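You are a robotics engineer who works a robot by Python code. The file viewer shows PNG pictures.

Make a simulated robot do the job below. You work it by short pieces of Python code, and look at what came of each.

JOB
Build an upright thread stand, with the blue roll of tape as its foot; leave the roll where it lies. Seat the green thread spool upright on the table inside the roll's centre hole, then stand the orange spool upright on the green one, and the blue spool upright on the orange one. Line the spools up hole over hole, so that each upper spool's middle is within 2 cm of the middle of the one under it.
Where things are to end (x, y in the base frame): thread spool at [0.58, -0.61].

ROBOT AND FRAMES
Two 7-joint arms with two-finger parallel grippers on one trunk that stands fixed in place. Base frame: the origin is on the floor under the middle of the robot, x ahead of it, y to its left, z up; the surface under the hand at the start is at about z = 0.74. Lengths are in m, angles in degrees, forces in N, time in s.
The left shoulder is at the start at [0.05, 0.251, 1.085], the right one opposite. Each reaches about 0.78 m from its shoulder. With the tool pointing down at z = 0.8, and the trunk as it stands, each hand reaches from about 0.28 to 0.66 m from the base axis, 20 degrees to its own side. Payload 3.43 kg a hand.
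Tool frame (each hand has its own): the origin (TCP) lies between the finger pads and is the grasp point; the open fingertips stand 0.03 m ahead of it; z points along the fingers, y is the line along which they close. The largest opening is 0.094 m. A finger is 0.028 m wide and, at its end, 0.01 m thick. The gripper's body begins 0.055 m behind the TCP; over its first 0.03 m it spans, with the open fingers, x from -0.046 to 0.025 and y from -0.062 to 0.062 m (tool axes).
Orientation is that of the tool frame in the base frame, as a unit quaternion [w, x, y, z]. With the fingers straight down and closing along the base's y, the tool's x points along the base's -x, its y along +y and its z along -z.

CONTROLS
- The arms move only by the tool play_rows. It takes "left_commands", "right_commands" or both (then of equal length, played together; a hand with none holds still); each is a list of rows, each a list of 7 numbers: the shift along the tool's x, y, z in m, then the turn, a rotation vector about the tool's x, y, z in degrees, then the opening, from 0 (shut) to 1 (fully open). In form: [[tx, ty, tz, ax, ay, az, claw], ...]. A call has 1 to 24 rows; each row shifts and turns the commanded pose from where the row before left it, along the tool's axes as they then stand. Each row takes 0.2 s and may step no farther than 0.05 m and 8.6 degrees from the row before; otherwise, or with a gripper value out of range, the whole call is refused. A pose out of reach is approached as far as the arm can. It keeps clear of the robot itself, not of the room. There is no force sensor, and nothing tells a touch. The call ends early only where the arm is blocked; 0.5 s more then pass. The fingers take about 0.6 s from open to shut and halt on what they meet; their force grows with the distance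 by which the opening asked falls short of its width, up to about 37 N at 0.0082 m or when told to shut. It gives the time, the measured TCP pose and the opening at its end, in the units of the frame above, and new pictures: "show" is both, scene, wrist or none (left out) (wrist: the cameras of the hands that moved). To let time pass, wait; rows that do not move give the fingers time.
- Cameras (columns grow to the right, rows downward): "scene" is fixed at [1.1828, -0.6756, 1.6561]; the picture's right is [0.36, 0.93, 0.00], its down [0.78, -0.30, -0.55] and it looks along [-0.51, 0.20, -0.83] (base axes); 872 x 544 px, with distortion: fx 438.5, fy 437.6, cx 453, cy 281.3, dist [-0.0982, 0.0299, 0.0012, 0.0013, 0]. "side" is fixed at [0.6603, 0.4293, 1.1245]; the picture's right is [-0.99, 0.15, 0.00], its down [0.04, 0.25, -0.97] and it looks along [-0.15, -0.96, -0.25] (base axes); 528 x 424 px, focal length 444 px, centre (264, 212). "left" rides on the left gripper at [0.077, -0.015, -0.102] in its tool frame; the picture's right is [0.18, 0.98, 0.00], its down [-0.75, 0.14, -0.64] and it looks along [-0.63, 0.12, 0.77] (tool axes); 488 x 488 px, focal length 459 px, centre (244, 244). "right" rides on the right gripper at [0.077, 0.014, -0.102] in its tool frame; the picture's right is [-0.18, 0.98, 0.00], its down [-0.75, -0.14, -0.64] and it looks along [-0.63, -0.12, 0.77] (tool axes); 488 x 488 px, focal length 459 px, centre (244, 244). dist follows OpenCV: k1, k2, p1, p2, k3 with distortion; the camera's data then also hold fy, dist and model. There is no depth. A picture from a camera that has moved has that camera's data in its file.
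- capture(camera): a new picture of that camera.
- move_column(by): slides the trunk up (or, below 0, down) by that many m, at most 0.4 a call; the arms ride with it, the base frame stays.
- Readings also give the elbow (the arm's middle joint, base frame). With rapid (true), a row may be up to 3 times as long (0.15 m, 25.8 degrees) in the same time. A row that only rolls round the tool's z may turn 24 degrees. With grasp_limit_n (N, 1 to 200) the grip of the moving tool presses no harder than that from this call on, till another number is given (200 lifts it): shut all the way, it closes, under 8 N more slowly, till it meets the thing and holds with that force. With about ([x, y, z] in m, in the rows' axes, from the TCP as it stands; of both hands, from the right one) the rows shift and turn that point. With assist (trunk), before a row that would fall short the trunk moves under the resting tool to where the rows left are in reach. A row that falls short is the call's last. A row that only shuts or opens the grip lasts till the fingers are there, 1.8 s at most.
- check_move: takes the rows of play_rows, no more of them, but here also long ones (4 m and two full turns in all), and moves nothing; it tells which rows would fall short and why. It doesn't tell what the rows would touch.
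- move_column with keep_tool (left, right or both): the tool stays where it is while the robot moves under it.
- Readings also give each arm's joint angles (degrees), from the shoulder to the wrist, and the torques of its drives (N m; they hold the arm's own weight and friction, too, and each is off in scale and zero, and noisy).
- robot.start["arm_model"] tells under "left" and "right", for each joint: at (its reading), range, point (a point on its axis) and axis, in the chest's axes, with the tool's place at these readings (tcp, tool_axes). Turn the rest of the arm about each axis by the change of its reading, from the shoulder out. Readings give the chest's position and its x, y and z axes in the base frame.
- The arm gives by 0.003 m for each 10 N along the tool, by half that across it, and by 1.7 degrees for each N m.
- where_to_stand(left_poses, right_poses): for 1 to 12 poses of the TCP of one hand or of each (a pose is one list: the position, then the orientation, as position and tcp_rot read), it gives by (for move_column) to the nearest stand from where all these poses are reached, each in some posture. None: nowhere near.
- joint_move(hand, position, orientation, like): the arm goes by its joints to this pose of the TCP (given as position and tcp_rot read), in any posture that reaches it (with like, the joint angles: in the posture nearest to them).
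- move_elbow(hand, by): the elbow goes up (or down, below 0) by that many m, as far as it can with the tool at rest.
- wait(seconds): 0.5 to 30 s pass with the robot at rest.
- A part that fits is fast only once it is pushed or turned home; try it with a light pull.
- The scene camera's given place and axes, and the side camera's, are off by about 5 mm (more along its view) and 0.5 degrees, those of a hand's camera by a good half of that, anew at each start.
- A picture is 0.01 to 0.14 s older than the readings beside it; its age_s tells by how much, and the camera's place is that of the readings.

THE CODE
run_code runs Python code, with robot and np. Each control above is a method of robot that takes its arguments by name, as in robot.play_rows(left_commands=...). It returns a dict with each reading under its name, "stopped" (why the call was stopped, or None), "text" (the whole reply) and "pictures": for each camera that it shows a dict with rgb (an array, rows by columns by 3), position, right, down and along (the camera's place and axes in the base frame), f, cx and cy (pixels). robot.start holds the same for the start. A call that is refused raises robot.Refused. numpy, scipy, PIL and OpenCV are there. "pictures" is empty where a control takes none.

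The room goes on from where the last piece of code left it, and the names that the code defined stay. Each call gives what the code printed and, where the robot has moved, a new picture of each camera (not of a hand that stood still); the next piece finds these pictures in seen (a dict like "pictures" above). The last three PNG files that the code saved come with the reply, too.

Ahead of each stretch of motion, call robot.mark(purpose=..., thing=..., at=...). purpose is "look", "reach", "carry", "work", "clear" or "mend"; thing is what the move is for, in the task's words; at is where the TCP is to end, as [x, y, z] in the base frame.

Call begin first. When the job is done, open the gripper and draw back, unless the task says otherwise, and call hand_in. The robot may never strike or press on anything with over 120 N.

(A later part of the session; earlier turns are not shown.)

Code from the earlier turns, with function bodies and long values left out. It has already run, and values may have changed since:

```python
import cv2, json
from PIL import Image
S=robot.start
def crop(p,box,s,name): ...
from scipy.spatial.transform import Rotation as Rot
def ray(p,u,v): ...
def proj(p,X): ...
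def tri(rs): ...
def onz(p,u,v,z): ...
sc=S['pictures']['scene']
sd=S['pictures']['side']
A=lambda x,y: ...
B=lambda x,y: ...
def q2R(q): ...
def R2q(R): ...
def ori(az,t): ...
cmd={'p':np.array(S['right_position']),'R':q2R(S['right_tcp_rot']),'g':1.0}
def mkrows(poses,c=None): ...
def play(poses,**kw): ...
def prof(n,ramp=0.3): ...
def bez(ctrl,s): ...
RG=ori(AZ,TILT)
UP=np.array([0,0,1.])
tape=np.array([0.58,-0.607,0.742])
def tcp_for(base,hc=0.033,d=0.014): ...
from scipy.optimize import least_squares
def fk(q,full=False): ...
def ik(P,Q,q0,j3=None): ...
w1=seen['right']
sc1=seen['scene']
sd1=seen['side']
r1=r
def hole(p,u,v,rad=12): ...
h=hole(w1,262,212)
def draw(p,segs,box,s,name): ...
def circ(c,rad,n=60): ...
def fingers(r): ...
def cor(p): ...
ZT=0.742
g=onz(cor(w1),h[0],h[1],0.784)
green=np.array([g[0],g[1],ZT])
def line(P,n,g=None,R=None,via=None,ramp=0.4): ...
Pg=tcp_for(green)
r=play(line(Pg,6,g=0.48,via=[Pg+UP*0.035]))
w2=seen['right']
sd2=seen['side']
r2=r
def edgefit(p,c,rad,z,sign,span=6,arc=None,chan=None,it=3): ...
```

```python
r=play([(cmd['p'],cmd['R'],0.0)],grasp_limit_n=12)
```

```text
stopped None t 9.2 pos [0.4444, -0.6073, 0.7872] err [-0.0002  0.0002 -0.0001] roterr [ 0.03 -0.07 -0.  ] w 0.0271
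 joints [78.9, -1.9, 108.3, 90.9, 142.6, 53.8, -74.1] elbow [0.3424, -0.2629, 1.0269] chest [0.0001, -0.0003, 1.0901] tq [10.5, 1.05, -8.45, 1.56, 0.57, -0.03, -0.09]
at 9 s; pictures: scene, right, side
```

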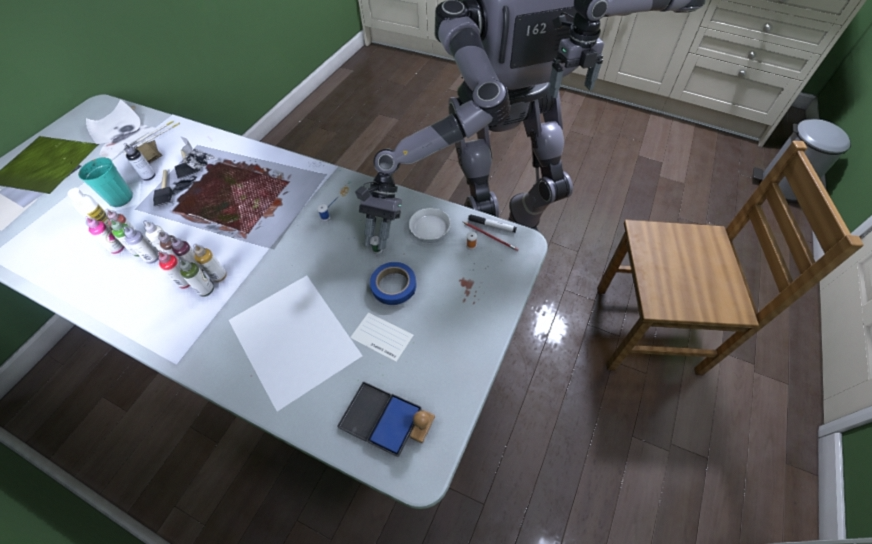

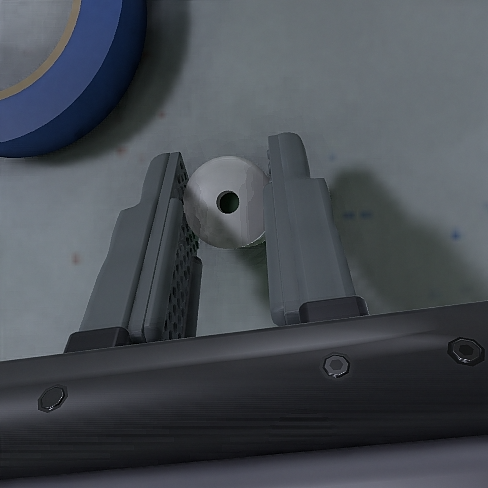

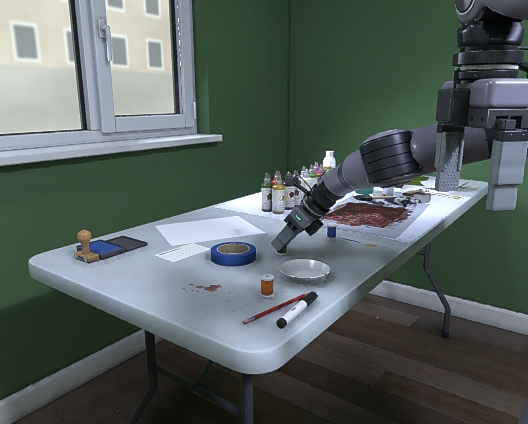

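```python
w3=seen['right'];r3=r
tape=np.array([0.5755,-0.6055,ZT])
Pt=tcp_for(tape)
robot.mark(purpose='carry',thing='green thread spool',at=[float(x) for x in Pt])
ps=line(Pt+UP*0.032,11,via=[cmd['p']+UP*0.075,Pt+UP*0.075],ramp=0.3)
print(np.round([p[0]-Pg for p in ps],3))
r=play(ps)
```

```text
[[0.    0.    0.006]
 [0.004 0.    0.021]
 [0.014 0.001 0.038]
 [0.031 0.002 0.051]
 [0.051 0.003 0.058]
 [0.072 0.005 0.061]
 [0.092 0.006 0.059]
 [0.109 0.007 0.053]
 [0.119 0.008 0.044]
 [0.123 0.008 0.035]
 [0.123 0.008 0.032]]
stopped None t 11.7 pos [0.5691, -0.5982, 0.82] err [0.0017 0.001  0.0007] roterr [-0.02 -0.05  0.13] w 0.0271
 joints [81.4, 1.0, 102.9, 64.4, 120.0, 42.0, -43.9] elbow [0.3421, -0.2753, 1.0431] chest [0.0001, -0.0003, 1.0901] tq [12.52, 0.65, -7.87, 1.09, 0.48, -0.3, -0.1]
at 12 s; pictures: scene, right, side
```

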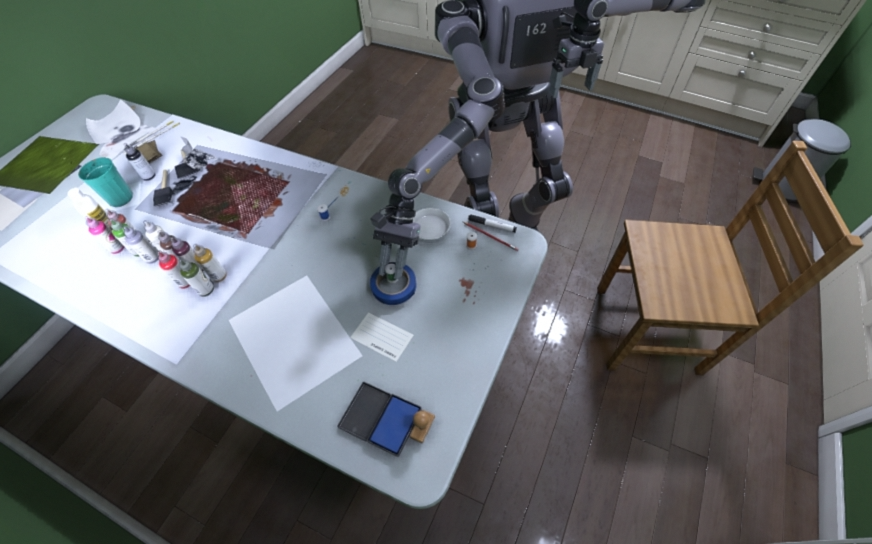

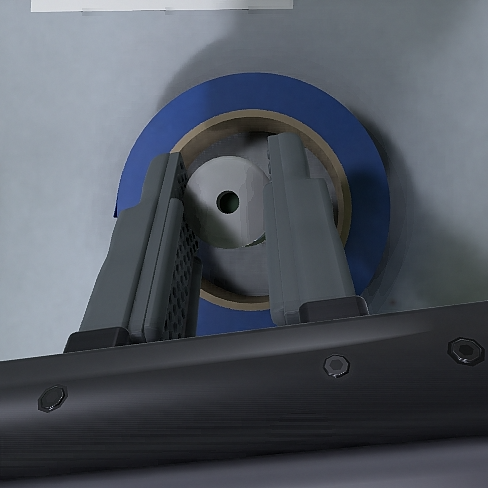

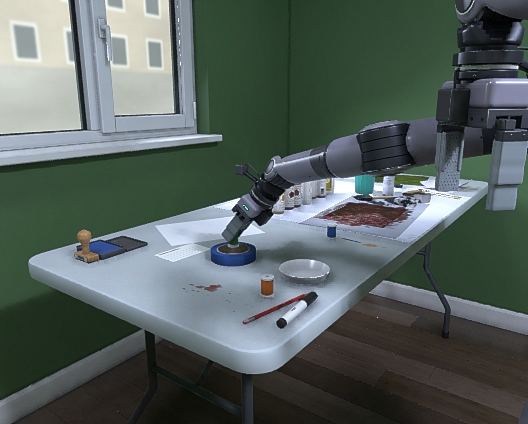

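```python
w4=seen['right'];r4=r
c=robot.capture(camera='right');print(c['text']);w4b=c['pictures']['right'];print(w4['position'],w4b['position'])
arc=lambda u,n:(u[1]<140 and u[0]<265) or (u[0]>315 and u[1]<235) or (u[1]>280 and 203<u[0]<265)
for z in [0.760,0.763,0.766]:
    print(edgefit(cor(w4b),tape,.0405,z,1,chan=[-1,0,1],span=8,arc=arc),edgefit(cor(w1),tape,.0405,z,1,chan=[-1,0,1],span=10)[:2])
print(hole(w2,226,202,16),hole(w3,227,202,16),hole(w4b,227,202,16))
hh=hole(w4b,227,202,16);print(onz(cor(w4b),hh[0],hh[1],0.780+0.033))
draw(seen['side'],fingers(r),(190,190,300,280),10,'b.png')
```

```text
taken
[ 0.5538 -0.6056  0.9474] [ 0.5538 -0.6056  0.9474]
(array([ 0.5773783 , -0.60567403,  0.76      ]), np.float64(0.04122949362611936), np.float64(0.004165569740227637), 52) (array([ 0.57741561, -0.60489369,  0.76      ]), np.float64(0.04142971558151397))
(array([ 0.57700611, -0.60576626,  0.763     ]), np.float64(0.04056379639330751), np.float64(0.003580670906385558), 52) (array([ 0.57545053, -0.60504299,  0.763     ]), np.float64(0.04086216245478274))
(array([ 0.57664193, -0.60584095,  0.766     ]), np.float64(0.03990618425813697), np.float64(0.0030029723191403457), 52) (array([ 0.5734986 , -0.60519999,  0.766     ]), np.float64(0.04030238489529101))
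(np.float64(226.53194103194102), np.float64(202.514742014742), np.float64(11.382096629215674)) (np.float64(227.7919708029197), np.float64(202.2810218978102), np.float64(11.437891554894984)) (np.float64(227.10689655172413), np.float64(202.9919540229885), np.float64(11.767106717028996))
[ 0.577058   -0.60426703  0.813     ]
at 12 s; pictures: b.png
```

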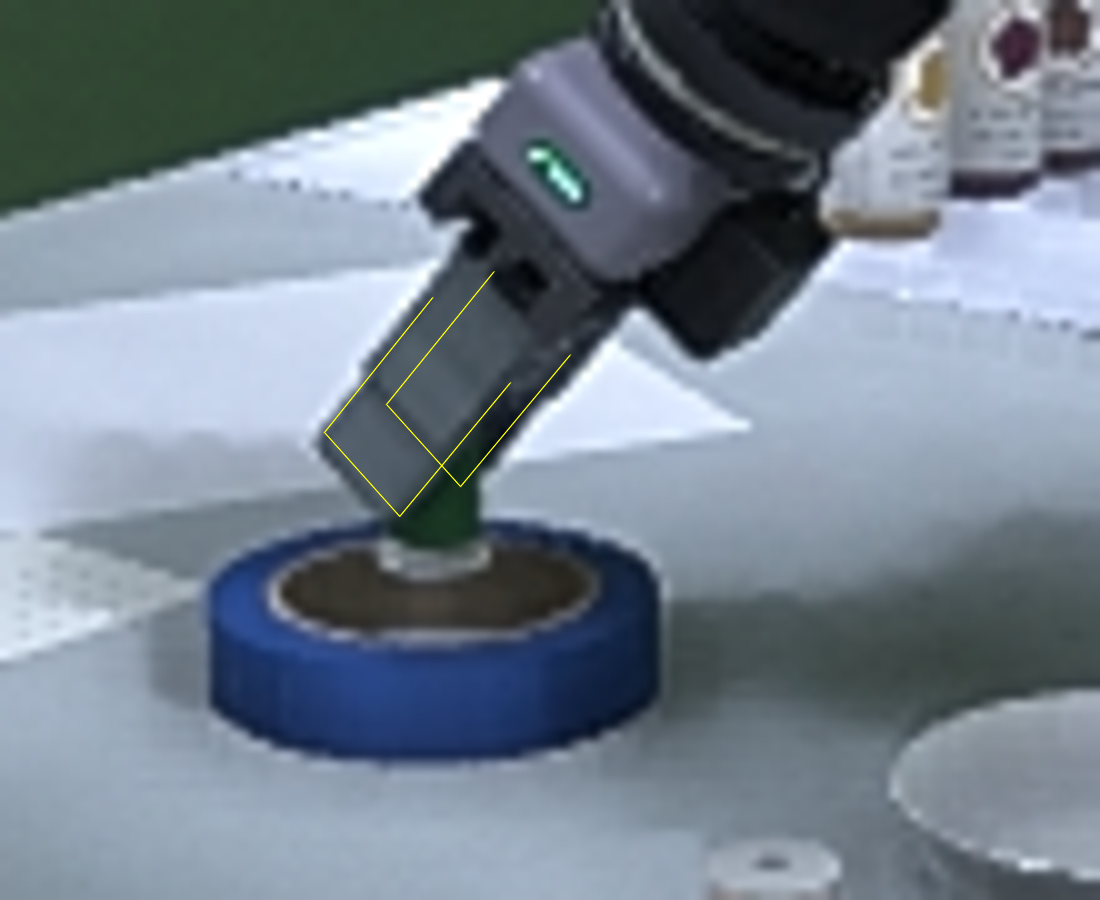

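```python
tape=np.array([0.577,-0.6057,ZT])
Pt=np.array([0.5685,-0.5998,0.7868])
robot.mark(purpose='carry',thing='green thread spool',at=[float(x) for x in Pt])
r=play(line(Pt,6,via=[Pt+UP*0.012]))
w5=robot.capture(camera='right')['pictures']['right'];print(hole(w5,227,202,16))
```

```text
stopped None t 13.1 pos [0.569, -0.5986, 0.7866] err [ 0.0005  0.0012 -0.0002] roterr [-0.02 -0.05  0.13] w 0.0271
 joints [77.6, 2.8, 104.1, 59.8, 122.0, 38.9, -43.3] elbow [0.3373, -0.2826, 1.0236] chest [0.0001, -0.0003, 1.0901] tq [12.35, 1.55, -7.07, 0.95, 0.44, -0.25, -0.12]
(np.float64(227.19675925925927), np.float64(202.90277777777777), np.float64(11.726460285670077))
at 13 s; pictures: scene, right, side
```

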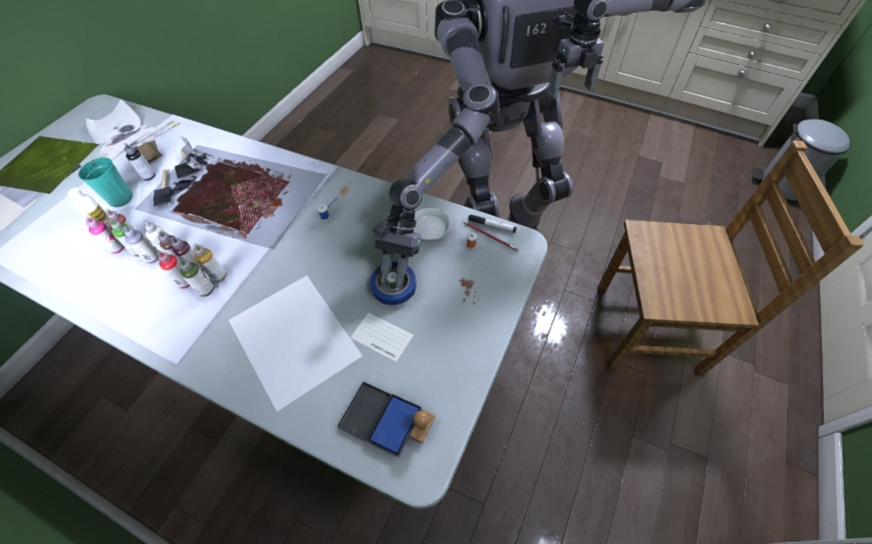

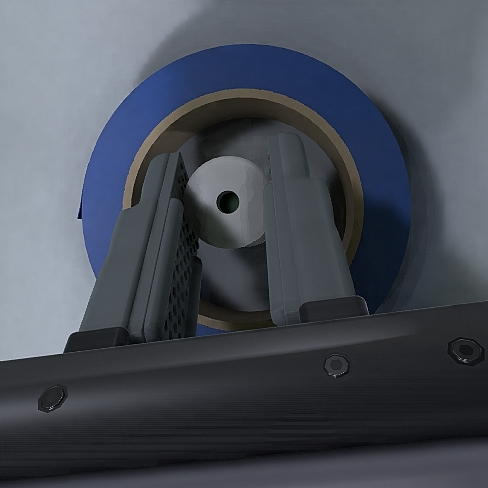

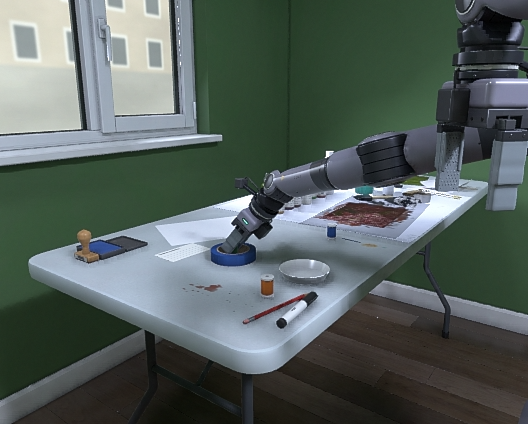

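```python
robot.mark(purpose='clear',thing='green thread spool',at=[float(x) for x in Pt+UP*0.06])
r=play([(cmd['p'],cmd['R'],0.405)])
w6=robot.capture(camera='right')['pictures']['right'];r6=r;hh=hole(w6,227,202,16);print(hh,onz(cor(w6),hh[0],hh[1],0.780))
```

```text
stopped None t 13.9 pos [0.5689, -0.5986, 0.7865] err [ 0.0004  0.0012 -0.0003] roterr [-0.02 -0.05  0.13] w 0.038
 joints [77.6, 2.8, 104.1, 59.8, 122.0, 38.9, -43.3] elbow [0.3373, -0.2826, 1.0236] chest [0.0001, -0.0003, 1.0901] tq [12.22, 1.22, -7.33, 0.73, 0.33, -0.27, -0.08]
(np.float64(228.9121951219512), np.float64(202.29268292682926), np.float64(11.423968370726268)) [ 0.57874552 -0.60737347  0.78      ]
at 14 s; pictures: scene, right, side
```

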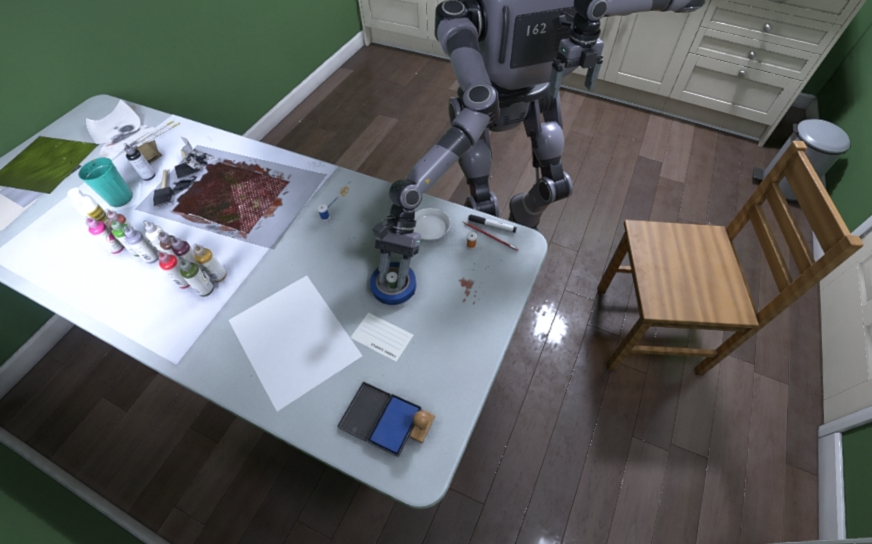

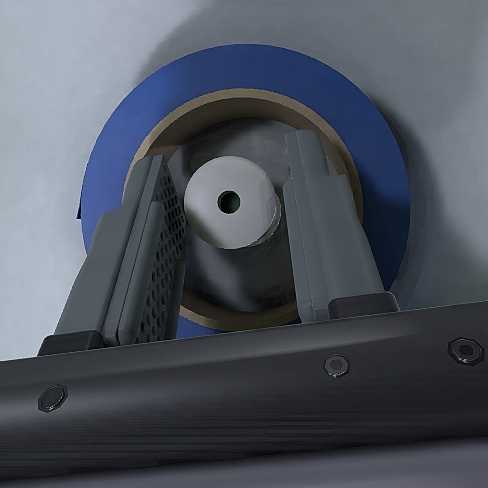

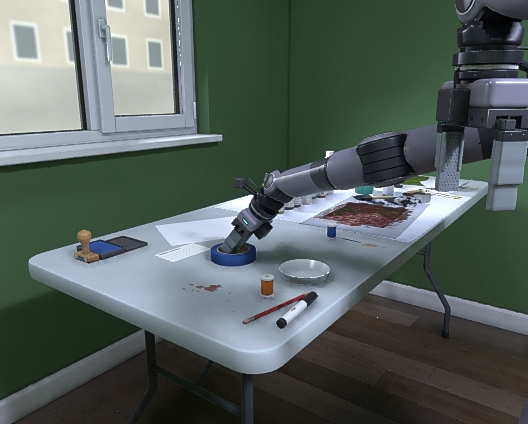

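```python
def camT(p,r):
    R=q2R(r['right_tcp_rot']);return (R.T@(np.array(p['position'])-r['right_position'])).round(4),(R.T@np.array(p['along'])).round(4)
for p,rr in [(w1,r1),(w2,r2),(w4b,r4),(w6,r6)]:print(camT(p,rr))
def tcp_R(base,R,hc=0.033,d=0.014): return base+UP*hc-(0.03-d)*R[:,2]
def rise_and_go(P,R,g,n,rise=(0.006,0.02,0.04),lift=0.05,top=0.02):
    p0,R0,g0=cmd['p'],cmd['R'],cmd['g']
    ps=[(p0+UP*z,R0,g0) for z in rise];p1=ps[-1][0]
    t=(np.arange(n)+.5)/n;v=np.minimum(1,0.5+t*2)*np.sin(np.minimum(1,(1-t)/0.35)*np.pi/2);ss=np.cumsum(v)/v.sum()
    rv=Rot.from_matrix(R0.T@R).as_rotvec()
    for s in ss:
        k=s*s*(3-2*s)
        ps.append((bez([p1,p1+UP*lift,P+UP*top,P],s),R0@Rot.from_rotvec(rv*k).as_matrix(),g0+(g-g0)*k))
    return ps
orange=np.array([0.530,-0.378,ZT]);RO=ori(-10,40)
Po=tcp_R(orange,RO)
ps=rise_and_go(Po+UP*0.055,RO,0.6,11)
rows=np.array(mkrows(ps));print(np.linalg.norm(rows[:,:3],axis=1).round(3),np.linalg.norm(rows[:,3:6],axis=1).round(1));print(np.round([p[0]-cmd['p'] for p in ps],3))
ck=robot.check_move(right_commands=mkrows(ps+[(Po,RO,.5)]))['text'];print(ck)
if ck.startswith('every'):
    play(ps[:3]) if False else None
    robot.mark(purpose='reach',thing='orange thread spool',at=[float(x) for x in Po])
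    r=play(ps)
```

```text
(array([ 0.0768,  0.015 , -0.1033]), array([-0.6312, -0.1188,  0.7664]))
(array([ 0.0776,  0.0148, -0.1023]), array([-0.6314, -0.1199,  0.7661]))
(array([ 0.0761,  0.0151, -0.1025]), array([-0.632 , -0.1172,  0.766 ]))
(array([ 0.0797,  0.0162, -0.1024]), array([-0.6314, -0.1205,  0.766 ]))
[0.006 0.014 0.02  0.01  0.015 0.025 0.033 0.037 0.038 0.035 0.028 0.016
 0.006 0.001] [0.  0.  0.  0.4 1.4 2.9 4.  4.6 4.7 4.3 3.4 1.9 0.6 0. ]
[[ 0.     0.     0.006]
 [ 0.     0.     0.02 ]
 [ 0.     0.     0.04 ]
 [-0.001  0.003  0.049]
 [-0.003  0.014  0.059]
 [-0.008  0.037  0.067]
 [-0.015  0.07   0.072]
 [-0.023  0.106  0.074]
 [-0.031  0.143  0.073]
 [-0.039  0.177  0.07 ]
 [-0.044  0.204  0.065]
 [-0.048  0.219  0.061]
 [-0.049  0.223  0.057]
 [-0.049  0.224  0.055]]
every row is in reach
stopped None t 18.1 pos [0.5213, -0.3756, 0.8421] err [ 0.0014  0.0006 -0.0002] roterr [-0.29  0.32 -0.2 ] w 0.056
 joints [115.2, -18.2, 142.4, 107.7, 136.4, 39.1, -110.2] elbow [0.317, -0.1724, 1.19] chest [0.0014, -0.0006, 1.0847] tq [11.07, 0.68, -6.03, -2.09, 0.41, 0.46, -0.04]
at 18 s; pictures: scene, right, side
```

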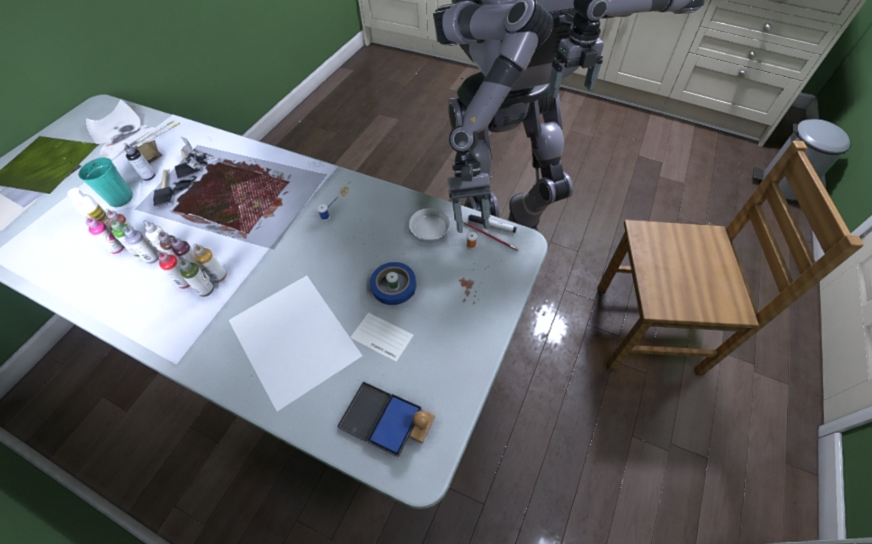

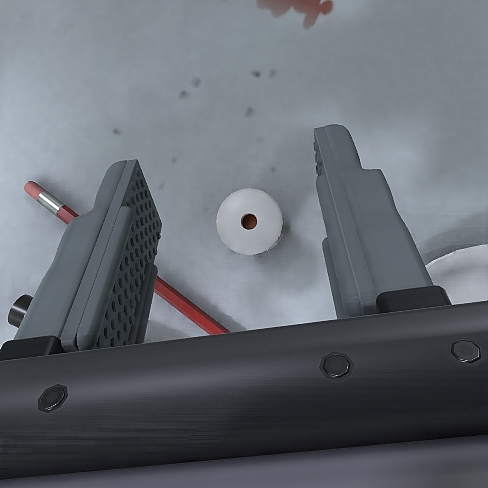

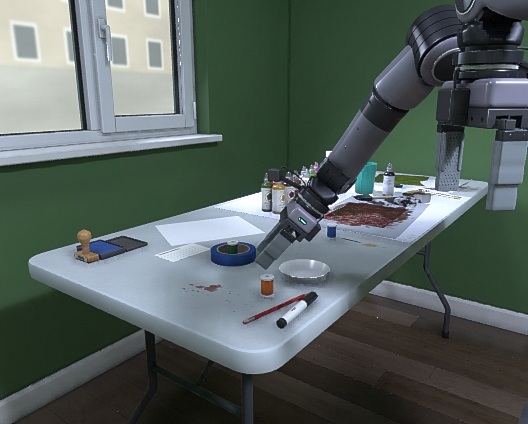

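```python
w7=seen['right'];r7=r
def axesT(p,r):
    R=q2R(r['right_tcp_rot']);return np.array([R.T@p[k] for k in('right','down','along')])
AX=np.mean([axesT(p,rr) for p,rr in [(w1,r1),(w2,r2),(w4b,r4),(w6,r6),(w7,r7),(S['pictures']['right'],S)]],0)
u_,_,v_=np.linalg.svd(AX);AX=u_@v_
CP=np.array([0.077,0.0145,-0.1023])+0.0033*AX[0]-0.0043*AX[1]
def cam(p,r):
    R=q2R(r['right_tcp_rot']);q=dict(p);q['position']=np.array(r['right_position'])+R@CP;q['right'],q['down'],q['along']=[R@a for a in AX];return q
ZS=0.780
for nm,p,rr,uv in [('g hover',w1,r1,(262,212)),('g low',w2,r2,(226,202)),('g placed',w6,r6,(228,202)),('o hover',w7,r7,(249,222))]:
    hh=hole(p,*uv,14);X=onz(cam(p,rr),hh[0],hh[1],ZS);e=edgefit(cam(p,rr),X,.0138,ZS,-1,span=4);print(nm,np.round(hh,1),X.round(4),e[0].round(4),round(e[1],5),round(e[2],2))
print(edgefit(cam(w6,r6),tape,.0405,0.763,1,chan=[-1,0,1],span=8,arc=lambda u,n:u[1]<150 or (u[0]>350 and u[1]<230)))
sdv=np.mean([robot.capture(camera='side')['pictures']['side']['rgb'].astype(float) for i in range(6)],0)
sd7=dict(seen['side']);sd7['rgb']=sdv.astype(np.uint8)
o=onz(cam(w7,r7),*hole(w7,249,222)[:2],ZS)
crop(sd7,(252,268,282,304),26,'b.png')
for z in [0.738,0.742,0.780,0.784]:print(z,(proj(sd7,[o[0],o[1],z])-[252,268])*26,((proj(sd7,circ([o[0],o[1],z],.0139))-[252,268])*26).max(0))
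```

```text
g hover [262.6 212.5   7.7] [ 0.4539 -0.6137  0.78  ] [ 0.4537 -0.6135  0.78  ] 0.0139 0.09
g low [226.5 202.5  11.4] [ 0.4538 -0.6131  0.78  ] [ 0.4537 -0.6132  0.78  ] 0.01377 0.06
g placed [228.9 202.3  11.4] [ 0.5778 -0.605   0.78  ] [ 0.5776 -0.6051  0.78  ] 0.0137 0.06
o hover [249.  221.7   8. ] [ 0.5291 -0.3763  0.78  ] [ 0.5291 -0.3764  0.78  ] 0.01374 0.08
(array([ 0.57637512, -0.60443483,  0.763     ]), np.float64(0.04036463631228696), np.float64(0.004068225594934527), 52)
0.738 [[383.94287507 773.66418666]] [565.00108247 853.7436948 ]
0.742 [[384.02373949 725.65814216]] [565.28548033 805.08851675]
0.78 [[384.80111589 264.16019323]] [568.01949334 337.26424098]
0.784 [[384.88392227 215.00128377]] [568.31072156 287.42226672]
at 18 s; pictures: b.png
```

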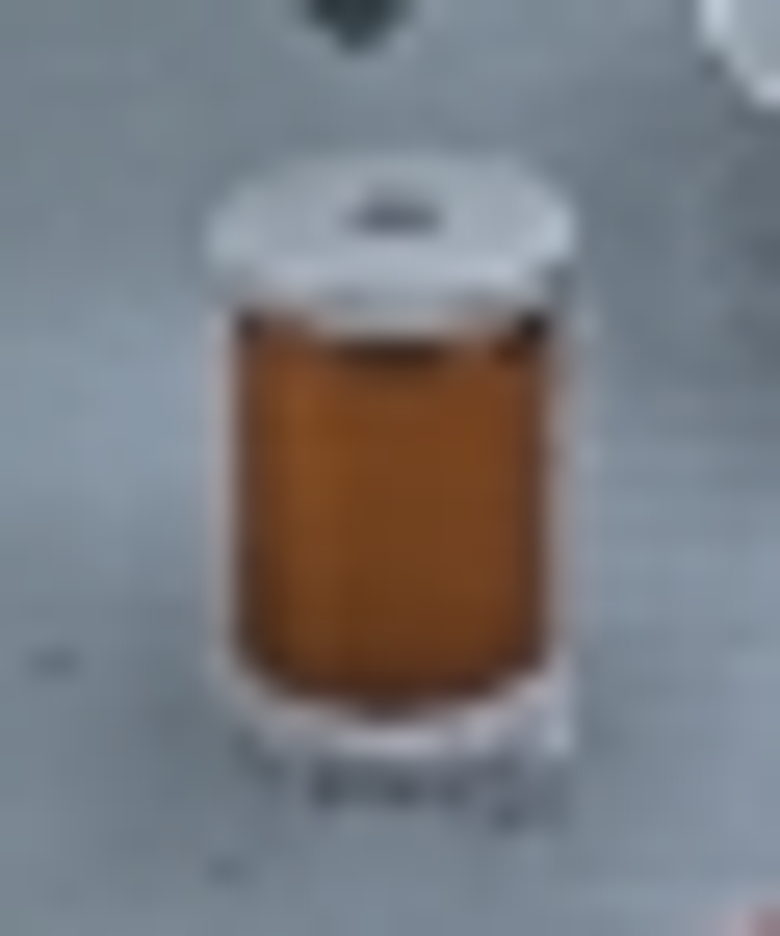

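```python
def fwlf(R):
    f=R[:,2]*[1,1,0];f/=np.linalg.norm(f);return f,np.array([-f[1],f[0],0])
def grasp_pos(xy,R,z=0.7872):
    f,l=fwlf(R);P=np.array([xy[0],xy[1],z])-0.011*f-0.0007*l;return P
Po=grasp_pos([0.5291,-0.3764],RO);err=np.array(r7['right_position'])-cmd['p'];Pc=Po-0.7*err*[1,1,0];print(Po,Pc)
robot.mark(purpose='reach',thing='orange thread spool',at=[float(x) for x in Po])
r=play(line(Pc,6,g=0.48,via=[Pc+UP*0.03]))
w8=robot.capture(camera='right')['pictures']['right'];r8=r;print(hole(w8,227,202,20))
```

```text
[ 0.51814556 -0.37517924  0.7872    ] [ 0.51714571 -0.3756091   0.7872    ]
stopped None t 20.0 pos [0.5159, -0.3752, 0.7874] err [-0.0012  0.0004  0.0002] roterr [-0.16  0.19  0.09] w 0.0501
 joints [105.5, -18.0, 141.9, 104.3, 146.0, 42.0, -114.8] elbow [0.3297, -0.1746, 1.1443] chest [-0.0004, 0.0001, 1.0847] tq [10.56, 0.16, -6.17, -1.12, 0.51, 0.42, -0.08]
(np.float64(228.2962962962963), np.float64(194.5899470899471), np.float64(10.969099187147178))
at 20 s; pictures: scene, right, side
```

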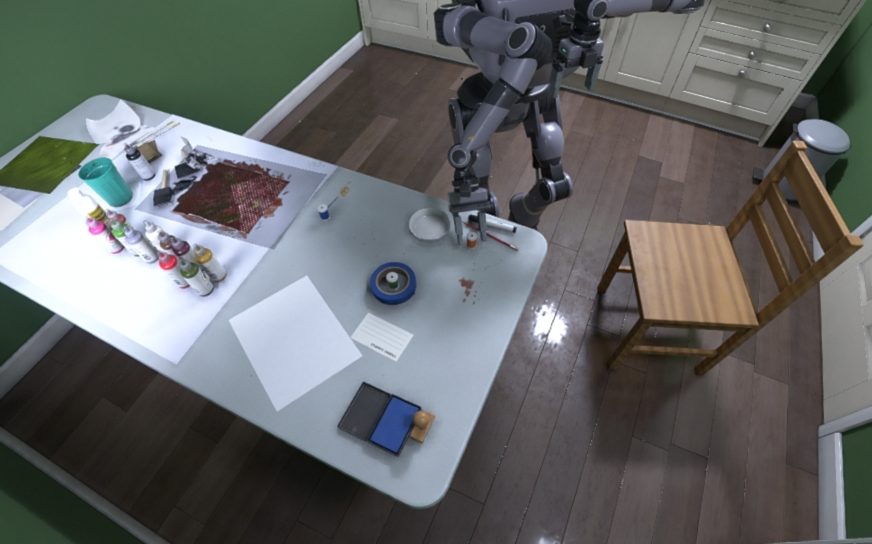

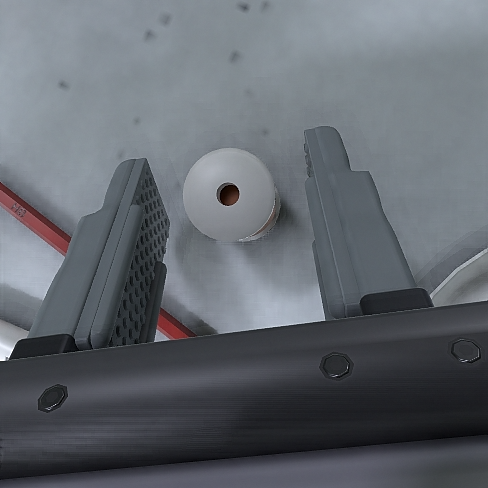

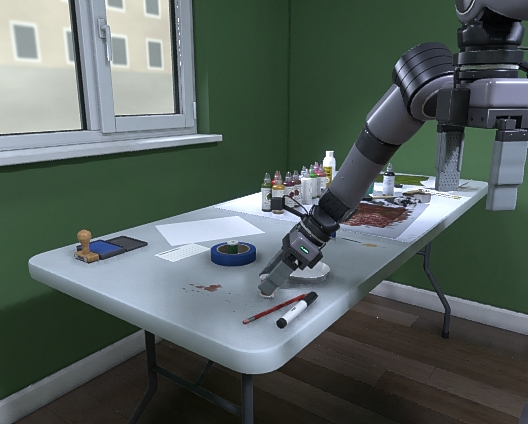

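```python
r=play([(cmd['p'],cmd['R'],0.0)],grasp_limit_n=12)
w9=robot.capture(camera='right')['pictures']['right'];r9=r;hh=hole(w9,228,195,17);print(hh)
X=onz(cam(w9,r9),hh[0],hh[1],ZS);R9=q2R(r9['right_tcp_rot']);offO=R9.T@(X-r9['right_position']);print(X,offO,RG@offO)
```

```text
stopped None t 22.0 pos [0.5159, -0.3753, 0.7875] err [-0.0012  0.0003  0.0003] roterr [-0.16  0.19  0.09] w 0.0272
 joints [105.5, -18.0, 141.9, 104.4, 146.0, 42.1, -114.8] elbow [0.3297, -0.1746, 1.1443] chest [-0.0004, 0.0001, 1.0847] tq [11.05, -0.35, -6.0, -0.9, 0.5, 0.4, -0.07]
(np.float64(226.75742574257427), np.float64(194.73267326732673), np.float64(11.340070282773887))
[ 0.52925287 -0.37679317  0.78      ] [ 0.00540259 -0.00089719  0.01438004] [ 0.01109748 -0.00753175 -0.00754304]
at 22 s; pictures: scene, right, side
```

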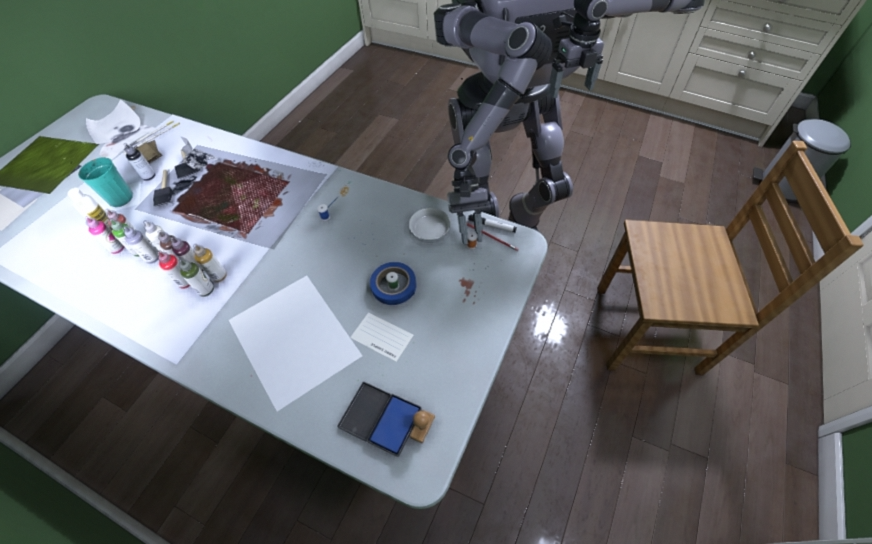

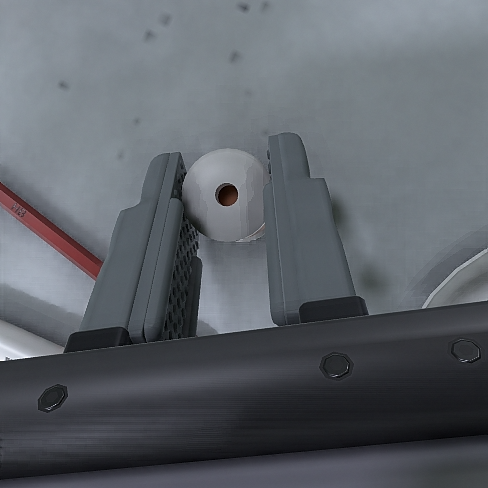

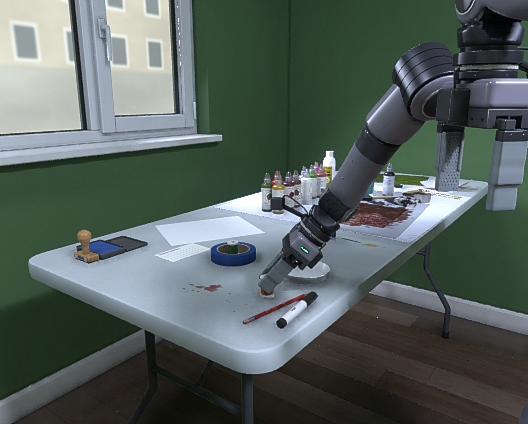

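```python
H=0.040
gxy=np.array([0.5777,-0.6051])
Pp=np.array([*(gxy-(RG@offO)[:2]),0.7875+H]);print(Pp)
robot.mark(purpose='carry',thing='orange thread spool',at=[float(x) for x in Pp])
def carry(P,R,n,up0,up1,ramp=0.3):
    p0,R0=cmd['p'],cmd['R'];rv=Rot.from_matrix(R0.T@R).as_rotvec();ps=[]
    for s in prof(n,ramp):
        k=s*s*(3-2*s);ps.append((bez([p0,p0+UP*up0,P+UP*up1,P],s),R0@Rot.from_rotvec(rv*k).as_matrix(),cmd['g']))
    return ps
ps=carry(Pp+UP*0.015-[0.0005,0.0005,0],RG,15,0.085,0.035)
rows=np.array(mkrows(ps));print(np.linalg.norm(rows[:,:3],axis=1).round(3),np.linalg.norm(rows[:,3:6],axis=1).round(1));print(np.round([p[0]-cmd['p'] for p in ps],3))
ck=robot.check_move(right_commands=mkrows(ps+[(Pp,RG,0)]))['text'];print(ck)
if ck.startswith('every'): r=play(ps)
```

```text
[ 0.56660252 -0.59756825  0.8275    ]
[0.004 0.01  0.016 0.021 0.025 0.027 0.029 0.029 0.028 0.026 0.022 0.016
 0.009 0.005 0.002] [0.  0.2 0.9 1.8 2.6 3.1 3.5 3.6 3.5 3.1 2.6 1.8 0.9 0.2 0. ]
[[ 0.    -0.     0.004]
 [ 0.    -0.002  0.014]
 [ 0.002 -0.009  0.028]
 [ 0.005 -0.024  0.042]
 [ 0.01  -0.045  0.054]
 [ 0.015 -0.07   0.064]
 [ 0.021 -0.097  0.07 ]
 [ 0.028 -0.125  0.074]
 [ 0.034 -0.153  0.076]
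 [ 0.039 -0.178  0.075]
 [ 0.044 -0.199  0.071]
 [ 0.047 -0.213  0.066]
 [ 0.048 -0.22   0.061]
 [ 0.049 -0.222  0.057]
 [ 0.049 -0.222  0.055]]
every row is in reach
stopped None t 25.3 pos [0.5656, -0.5973, 0.8415] err [-0.0005  0.0008 -0.001 ] roterr [ 0.23  0.4  -0.12] w 0.0272
 joints [98.8, 5.8, 124.8, 68.0, 102.9, 29.5, -54.4] elbow [0.3437, -0.2957, 1.1194] chest [0.0004, 0.0008, 1.0841] tq [12.26, -0.27, -6.6, -2.6, 0.45, -0.28, -0.07]
at 25 s; pictures: scene, right, side
```

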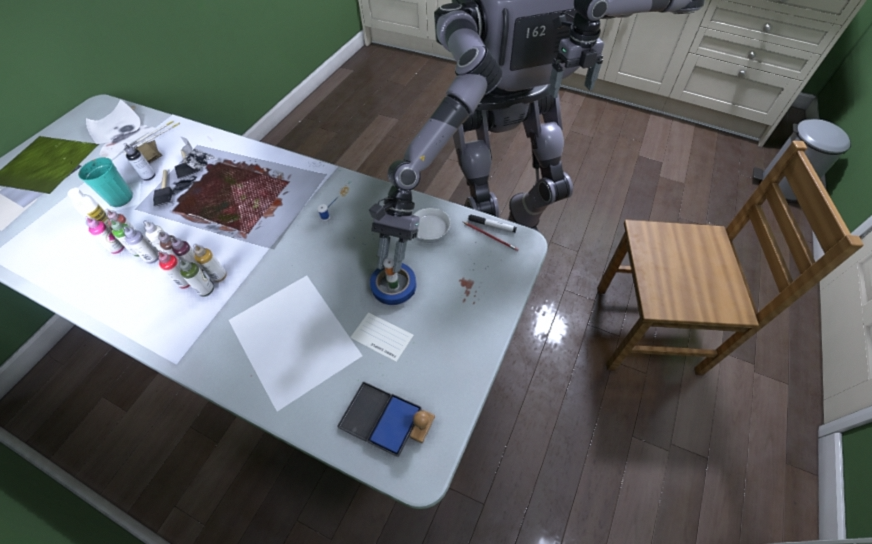

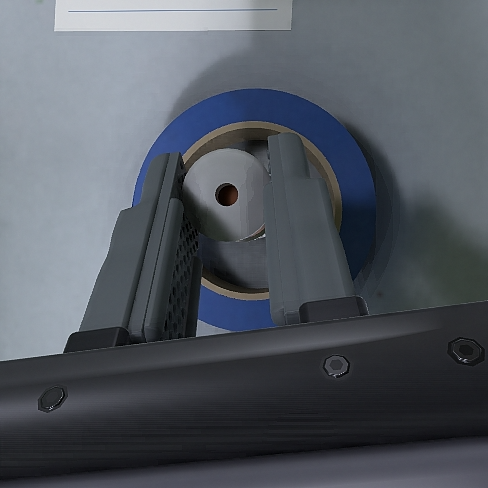

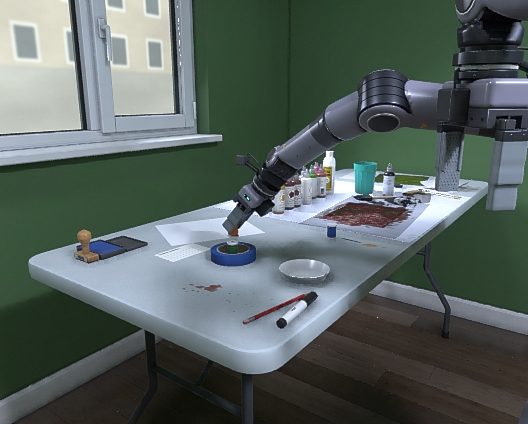

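```python
w10=robot.capture(camera='right')['pictures']['right'];r10=r;hh=hole(w10,227,195,17);print(hh)
print('held',onz(cam(w10,r),hh[0],hh[1],r['right_position'][2]-0.0075))
print('tape',edgefit(cam(w10,r),tape,.0405,0.763,1,chan=[-1,0,1],span=8,arc=lambda u,n:(u[1]<150 and 185<u[0]<265) or (u[0]>315 and u[1]<230) or (u[1]>280 and 203<u[0]<265)))
def avg(c,n=5):
    ps=[robot.capture(camera=c)['pictures'][c] for i in range(n)];q=dict(ps[0]);q['rgb']=np.mean([p['rgb'] for p in ps],0).astype(np.uint8);return q
crop(avg('side'),(205,205,265,270),15,'b.png');crop(avg('scene'),(365,245,425,310),15,'c.png')
```

```text
(np.float64(226.63768115942028), np.float64(194.64734299516908), np.float64(11.479559785988718))
held [ 0.57683138 -0.60479907  0.834     ]
tape (array([ 0.57726262, -0.60467759,  0.763     ]), np.float64(0.04041289022343357), np.float64(0.001777344729121666), 52)
at 25 s; pictures: b.png, c.png
```

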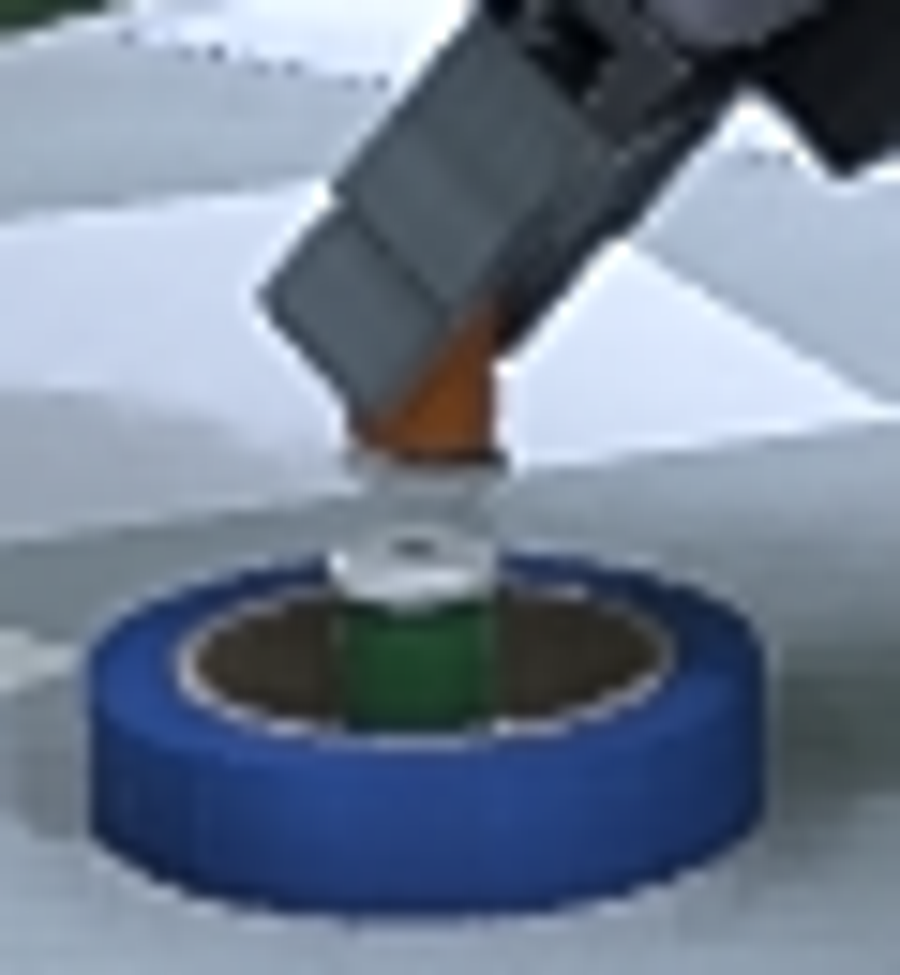

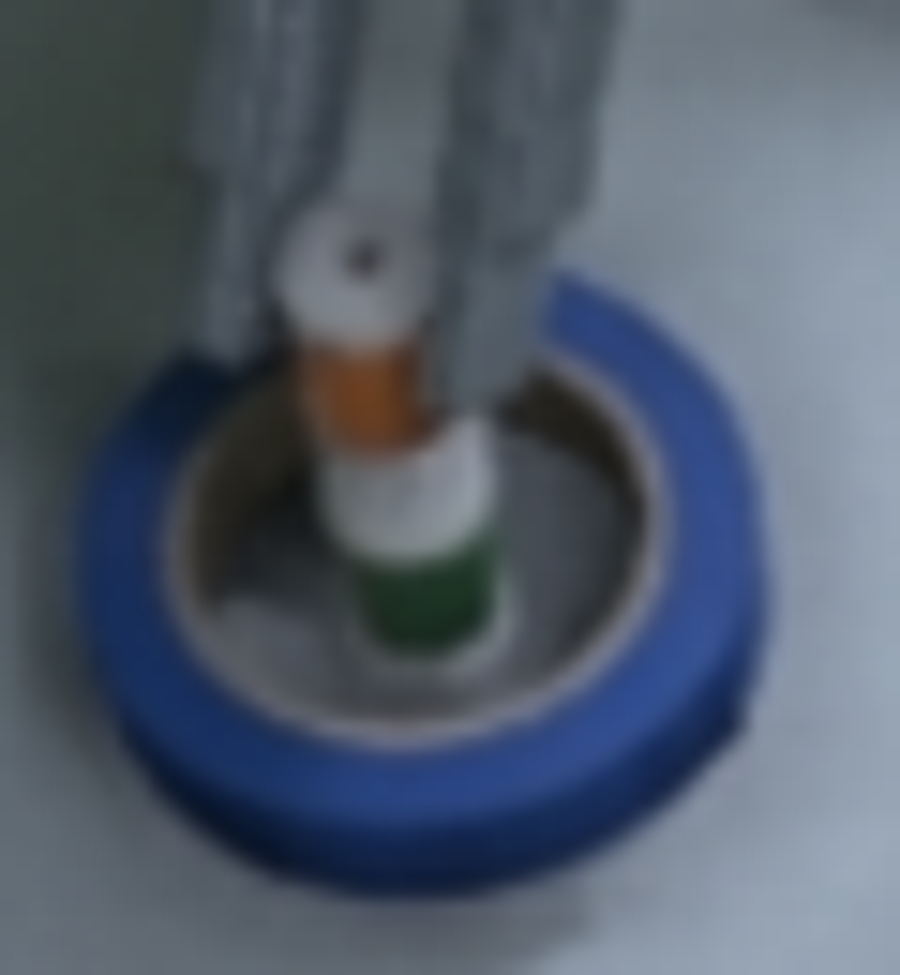

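```python
Pp=cmd['p']+[0.0017,-0.0005,0];Pp[2]=0.8278
robot.mark(purpose='carry',thing='orange thread spool',at=[float(x) for x in Pp])
r=play(line(Pp,5,via=[Pp+UP*0.006]))
w11=robot.capture(camera='right')['pictures']['right'];r11=r;hh=hole(w11,227,195,17);print(hh)
print('held',onz(cam(w11,r),hh[0],hh[1],r['right_position'][2]-0.0075))
arcT=lambda u,n:(u[1]<145 and 185<u[0]<265) or (u[0]>315 and u[1]<230) or (u[1]>280 and 203<u[0]<265)
print('tape',edgefit(cam(w11,r),tape,.0405,0.763,1,chan=[-1,0,1],span=8,arc=arcT))
crop(avg('side'),(205,205,265,270),15,'b.png')
```

```text
stopped None t 26.6 pos [0.5682, -0.5995, 0.8301] err [ 0.0004 -0.0009  0.0023] roterr [ 0.05  0.61 -0.15] w 0.0272
 joints [96.8, 6.4, 125.4, 66.1, 104.0, 28.4, -54.5] elbow [0.3441, -0.3003, 1.109] chest [0.0001, 0.0011, 1.0842] tq [10.8, -1.05, -4.66, -2.13, 0.29, 0.16, -0.06]
(np.float64(226.61380145278451), np.float64(194.63317191283292), np.float64(11.465687201119065))
held [ 0.5794448  -0.60704752  0.8226    ]
tape (array([ 0.57779295, -0.60640243,  0.763     ]), np.float64(0.04074674422199827), np.float64(0.0032722762064590905), 49)
at 27 s; pictures: scene, right, side, b.png
```

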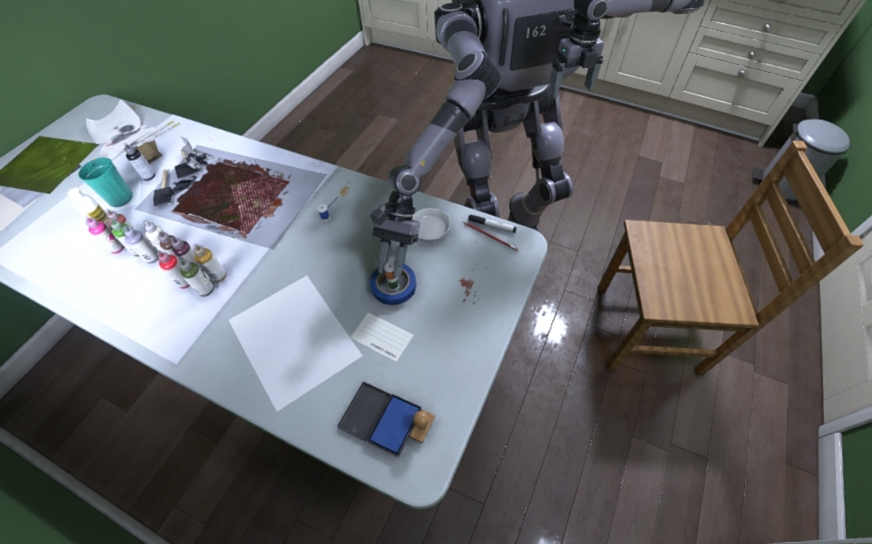

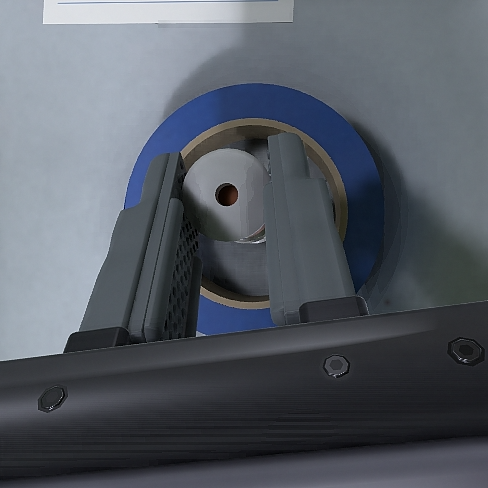

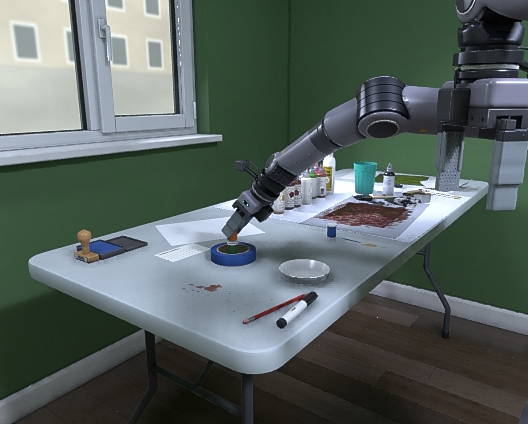

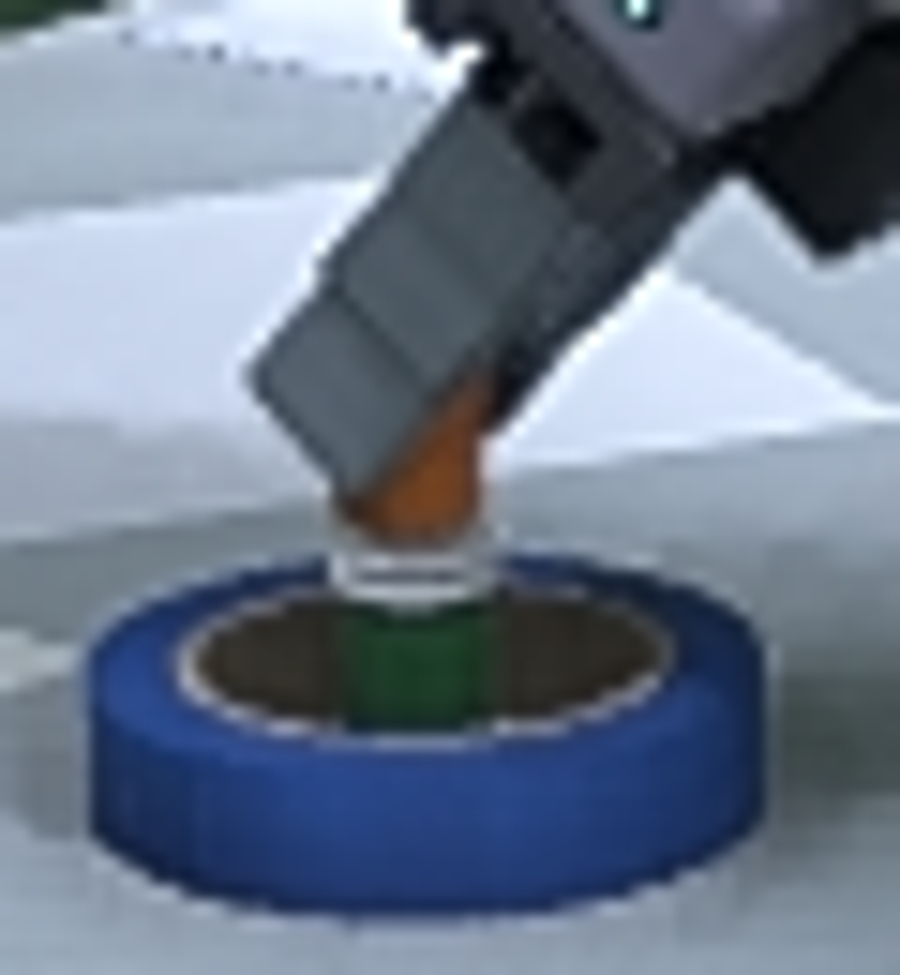

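```python
robot.mark(purpose='clear',thing='orange thread spool',at=[float(x) for x in Pp+UP*0.04])
r=play([(cmd['p'],cmd['R'],0.53)])
w12=robot.capture(camera='right')['pictures']['right'];r12=r;hh=hole(w12,227,195,17);print(hh)
for z in [0.820,0.822,0.824]:
    X=onz(cam(w12,r),hh[0],hh[1],z);print('orange',X,edgefit(cam(w12,r),X,.0138,z,-1,span=4))
print('tape',edgefit(cam(w12,r),tape,.0405,0.763,1,chan=[-1,0,1],span=8,arc=lambda u,n:(u[1]<150 and 165<u[0]<295) or (u[1]>270 and 175<u[0]<305)))
crop(avg('side'),(205,205,265,270),15,'b.png')
```

```text
stopped None t 27.3 pos [0.5678, -0.5976, 0.8286] err [-0.      0.001   0.0008] roterr [-0.1   0.02 -0.28] w 0.0502
 joints [96.5, 6.4, 125.2, 65.7, 102.9, 28.6, -53.2] elbow [0.3426, -0.3025, 1.1058] chest [0.0003, 0.0009, 1.084] tq [12.46, 0.02, -6.69, -2.76, 0.27, -0.12, -0.07]
(np.float64(224.26470588235293), np.float64(193.37529411764706), np.float64(11.631066229203196))
orange [ 0.57992113 -0.60486939  0.82      ] (array([ 0.57968275, -0.60486738,  0.82      ]), np.float64(0.014269486418951696), np.float64(0.06039282135623589), 120)
orange [ 0.57954762 -0.60494141  0.822     ] (array([ 0.57931291, -0.60493827,  0.822     ]), np.float64(0.01405864132563546), np.float64(0.059104819242503624), 120)
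orange [ 0.5791741  -0.60501343  0.824     ] (array([ 0.57894298, -0.60500924,  0.824     ]), np.float64(0.01384995606000443), np.float64(0.058245225217893985), 120)
tape (array([ 0.57700409, -0.60448979,  0.763     ]), np.float64(0.04094738988495023), np.float64(0.00198164412655924), 54)
at 27 s; pictures: scene, right, side, b.png
```

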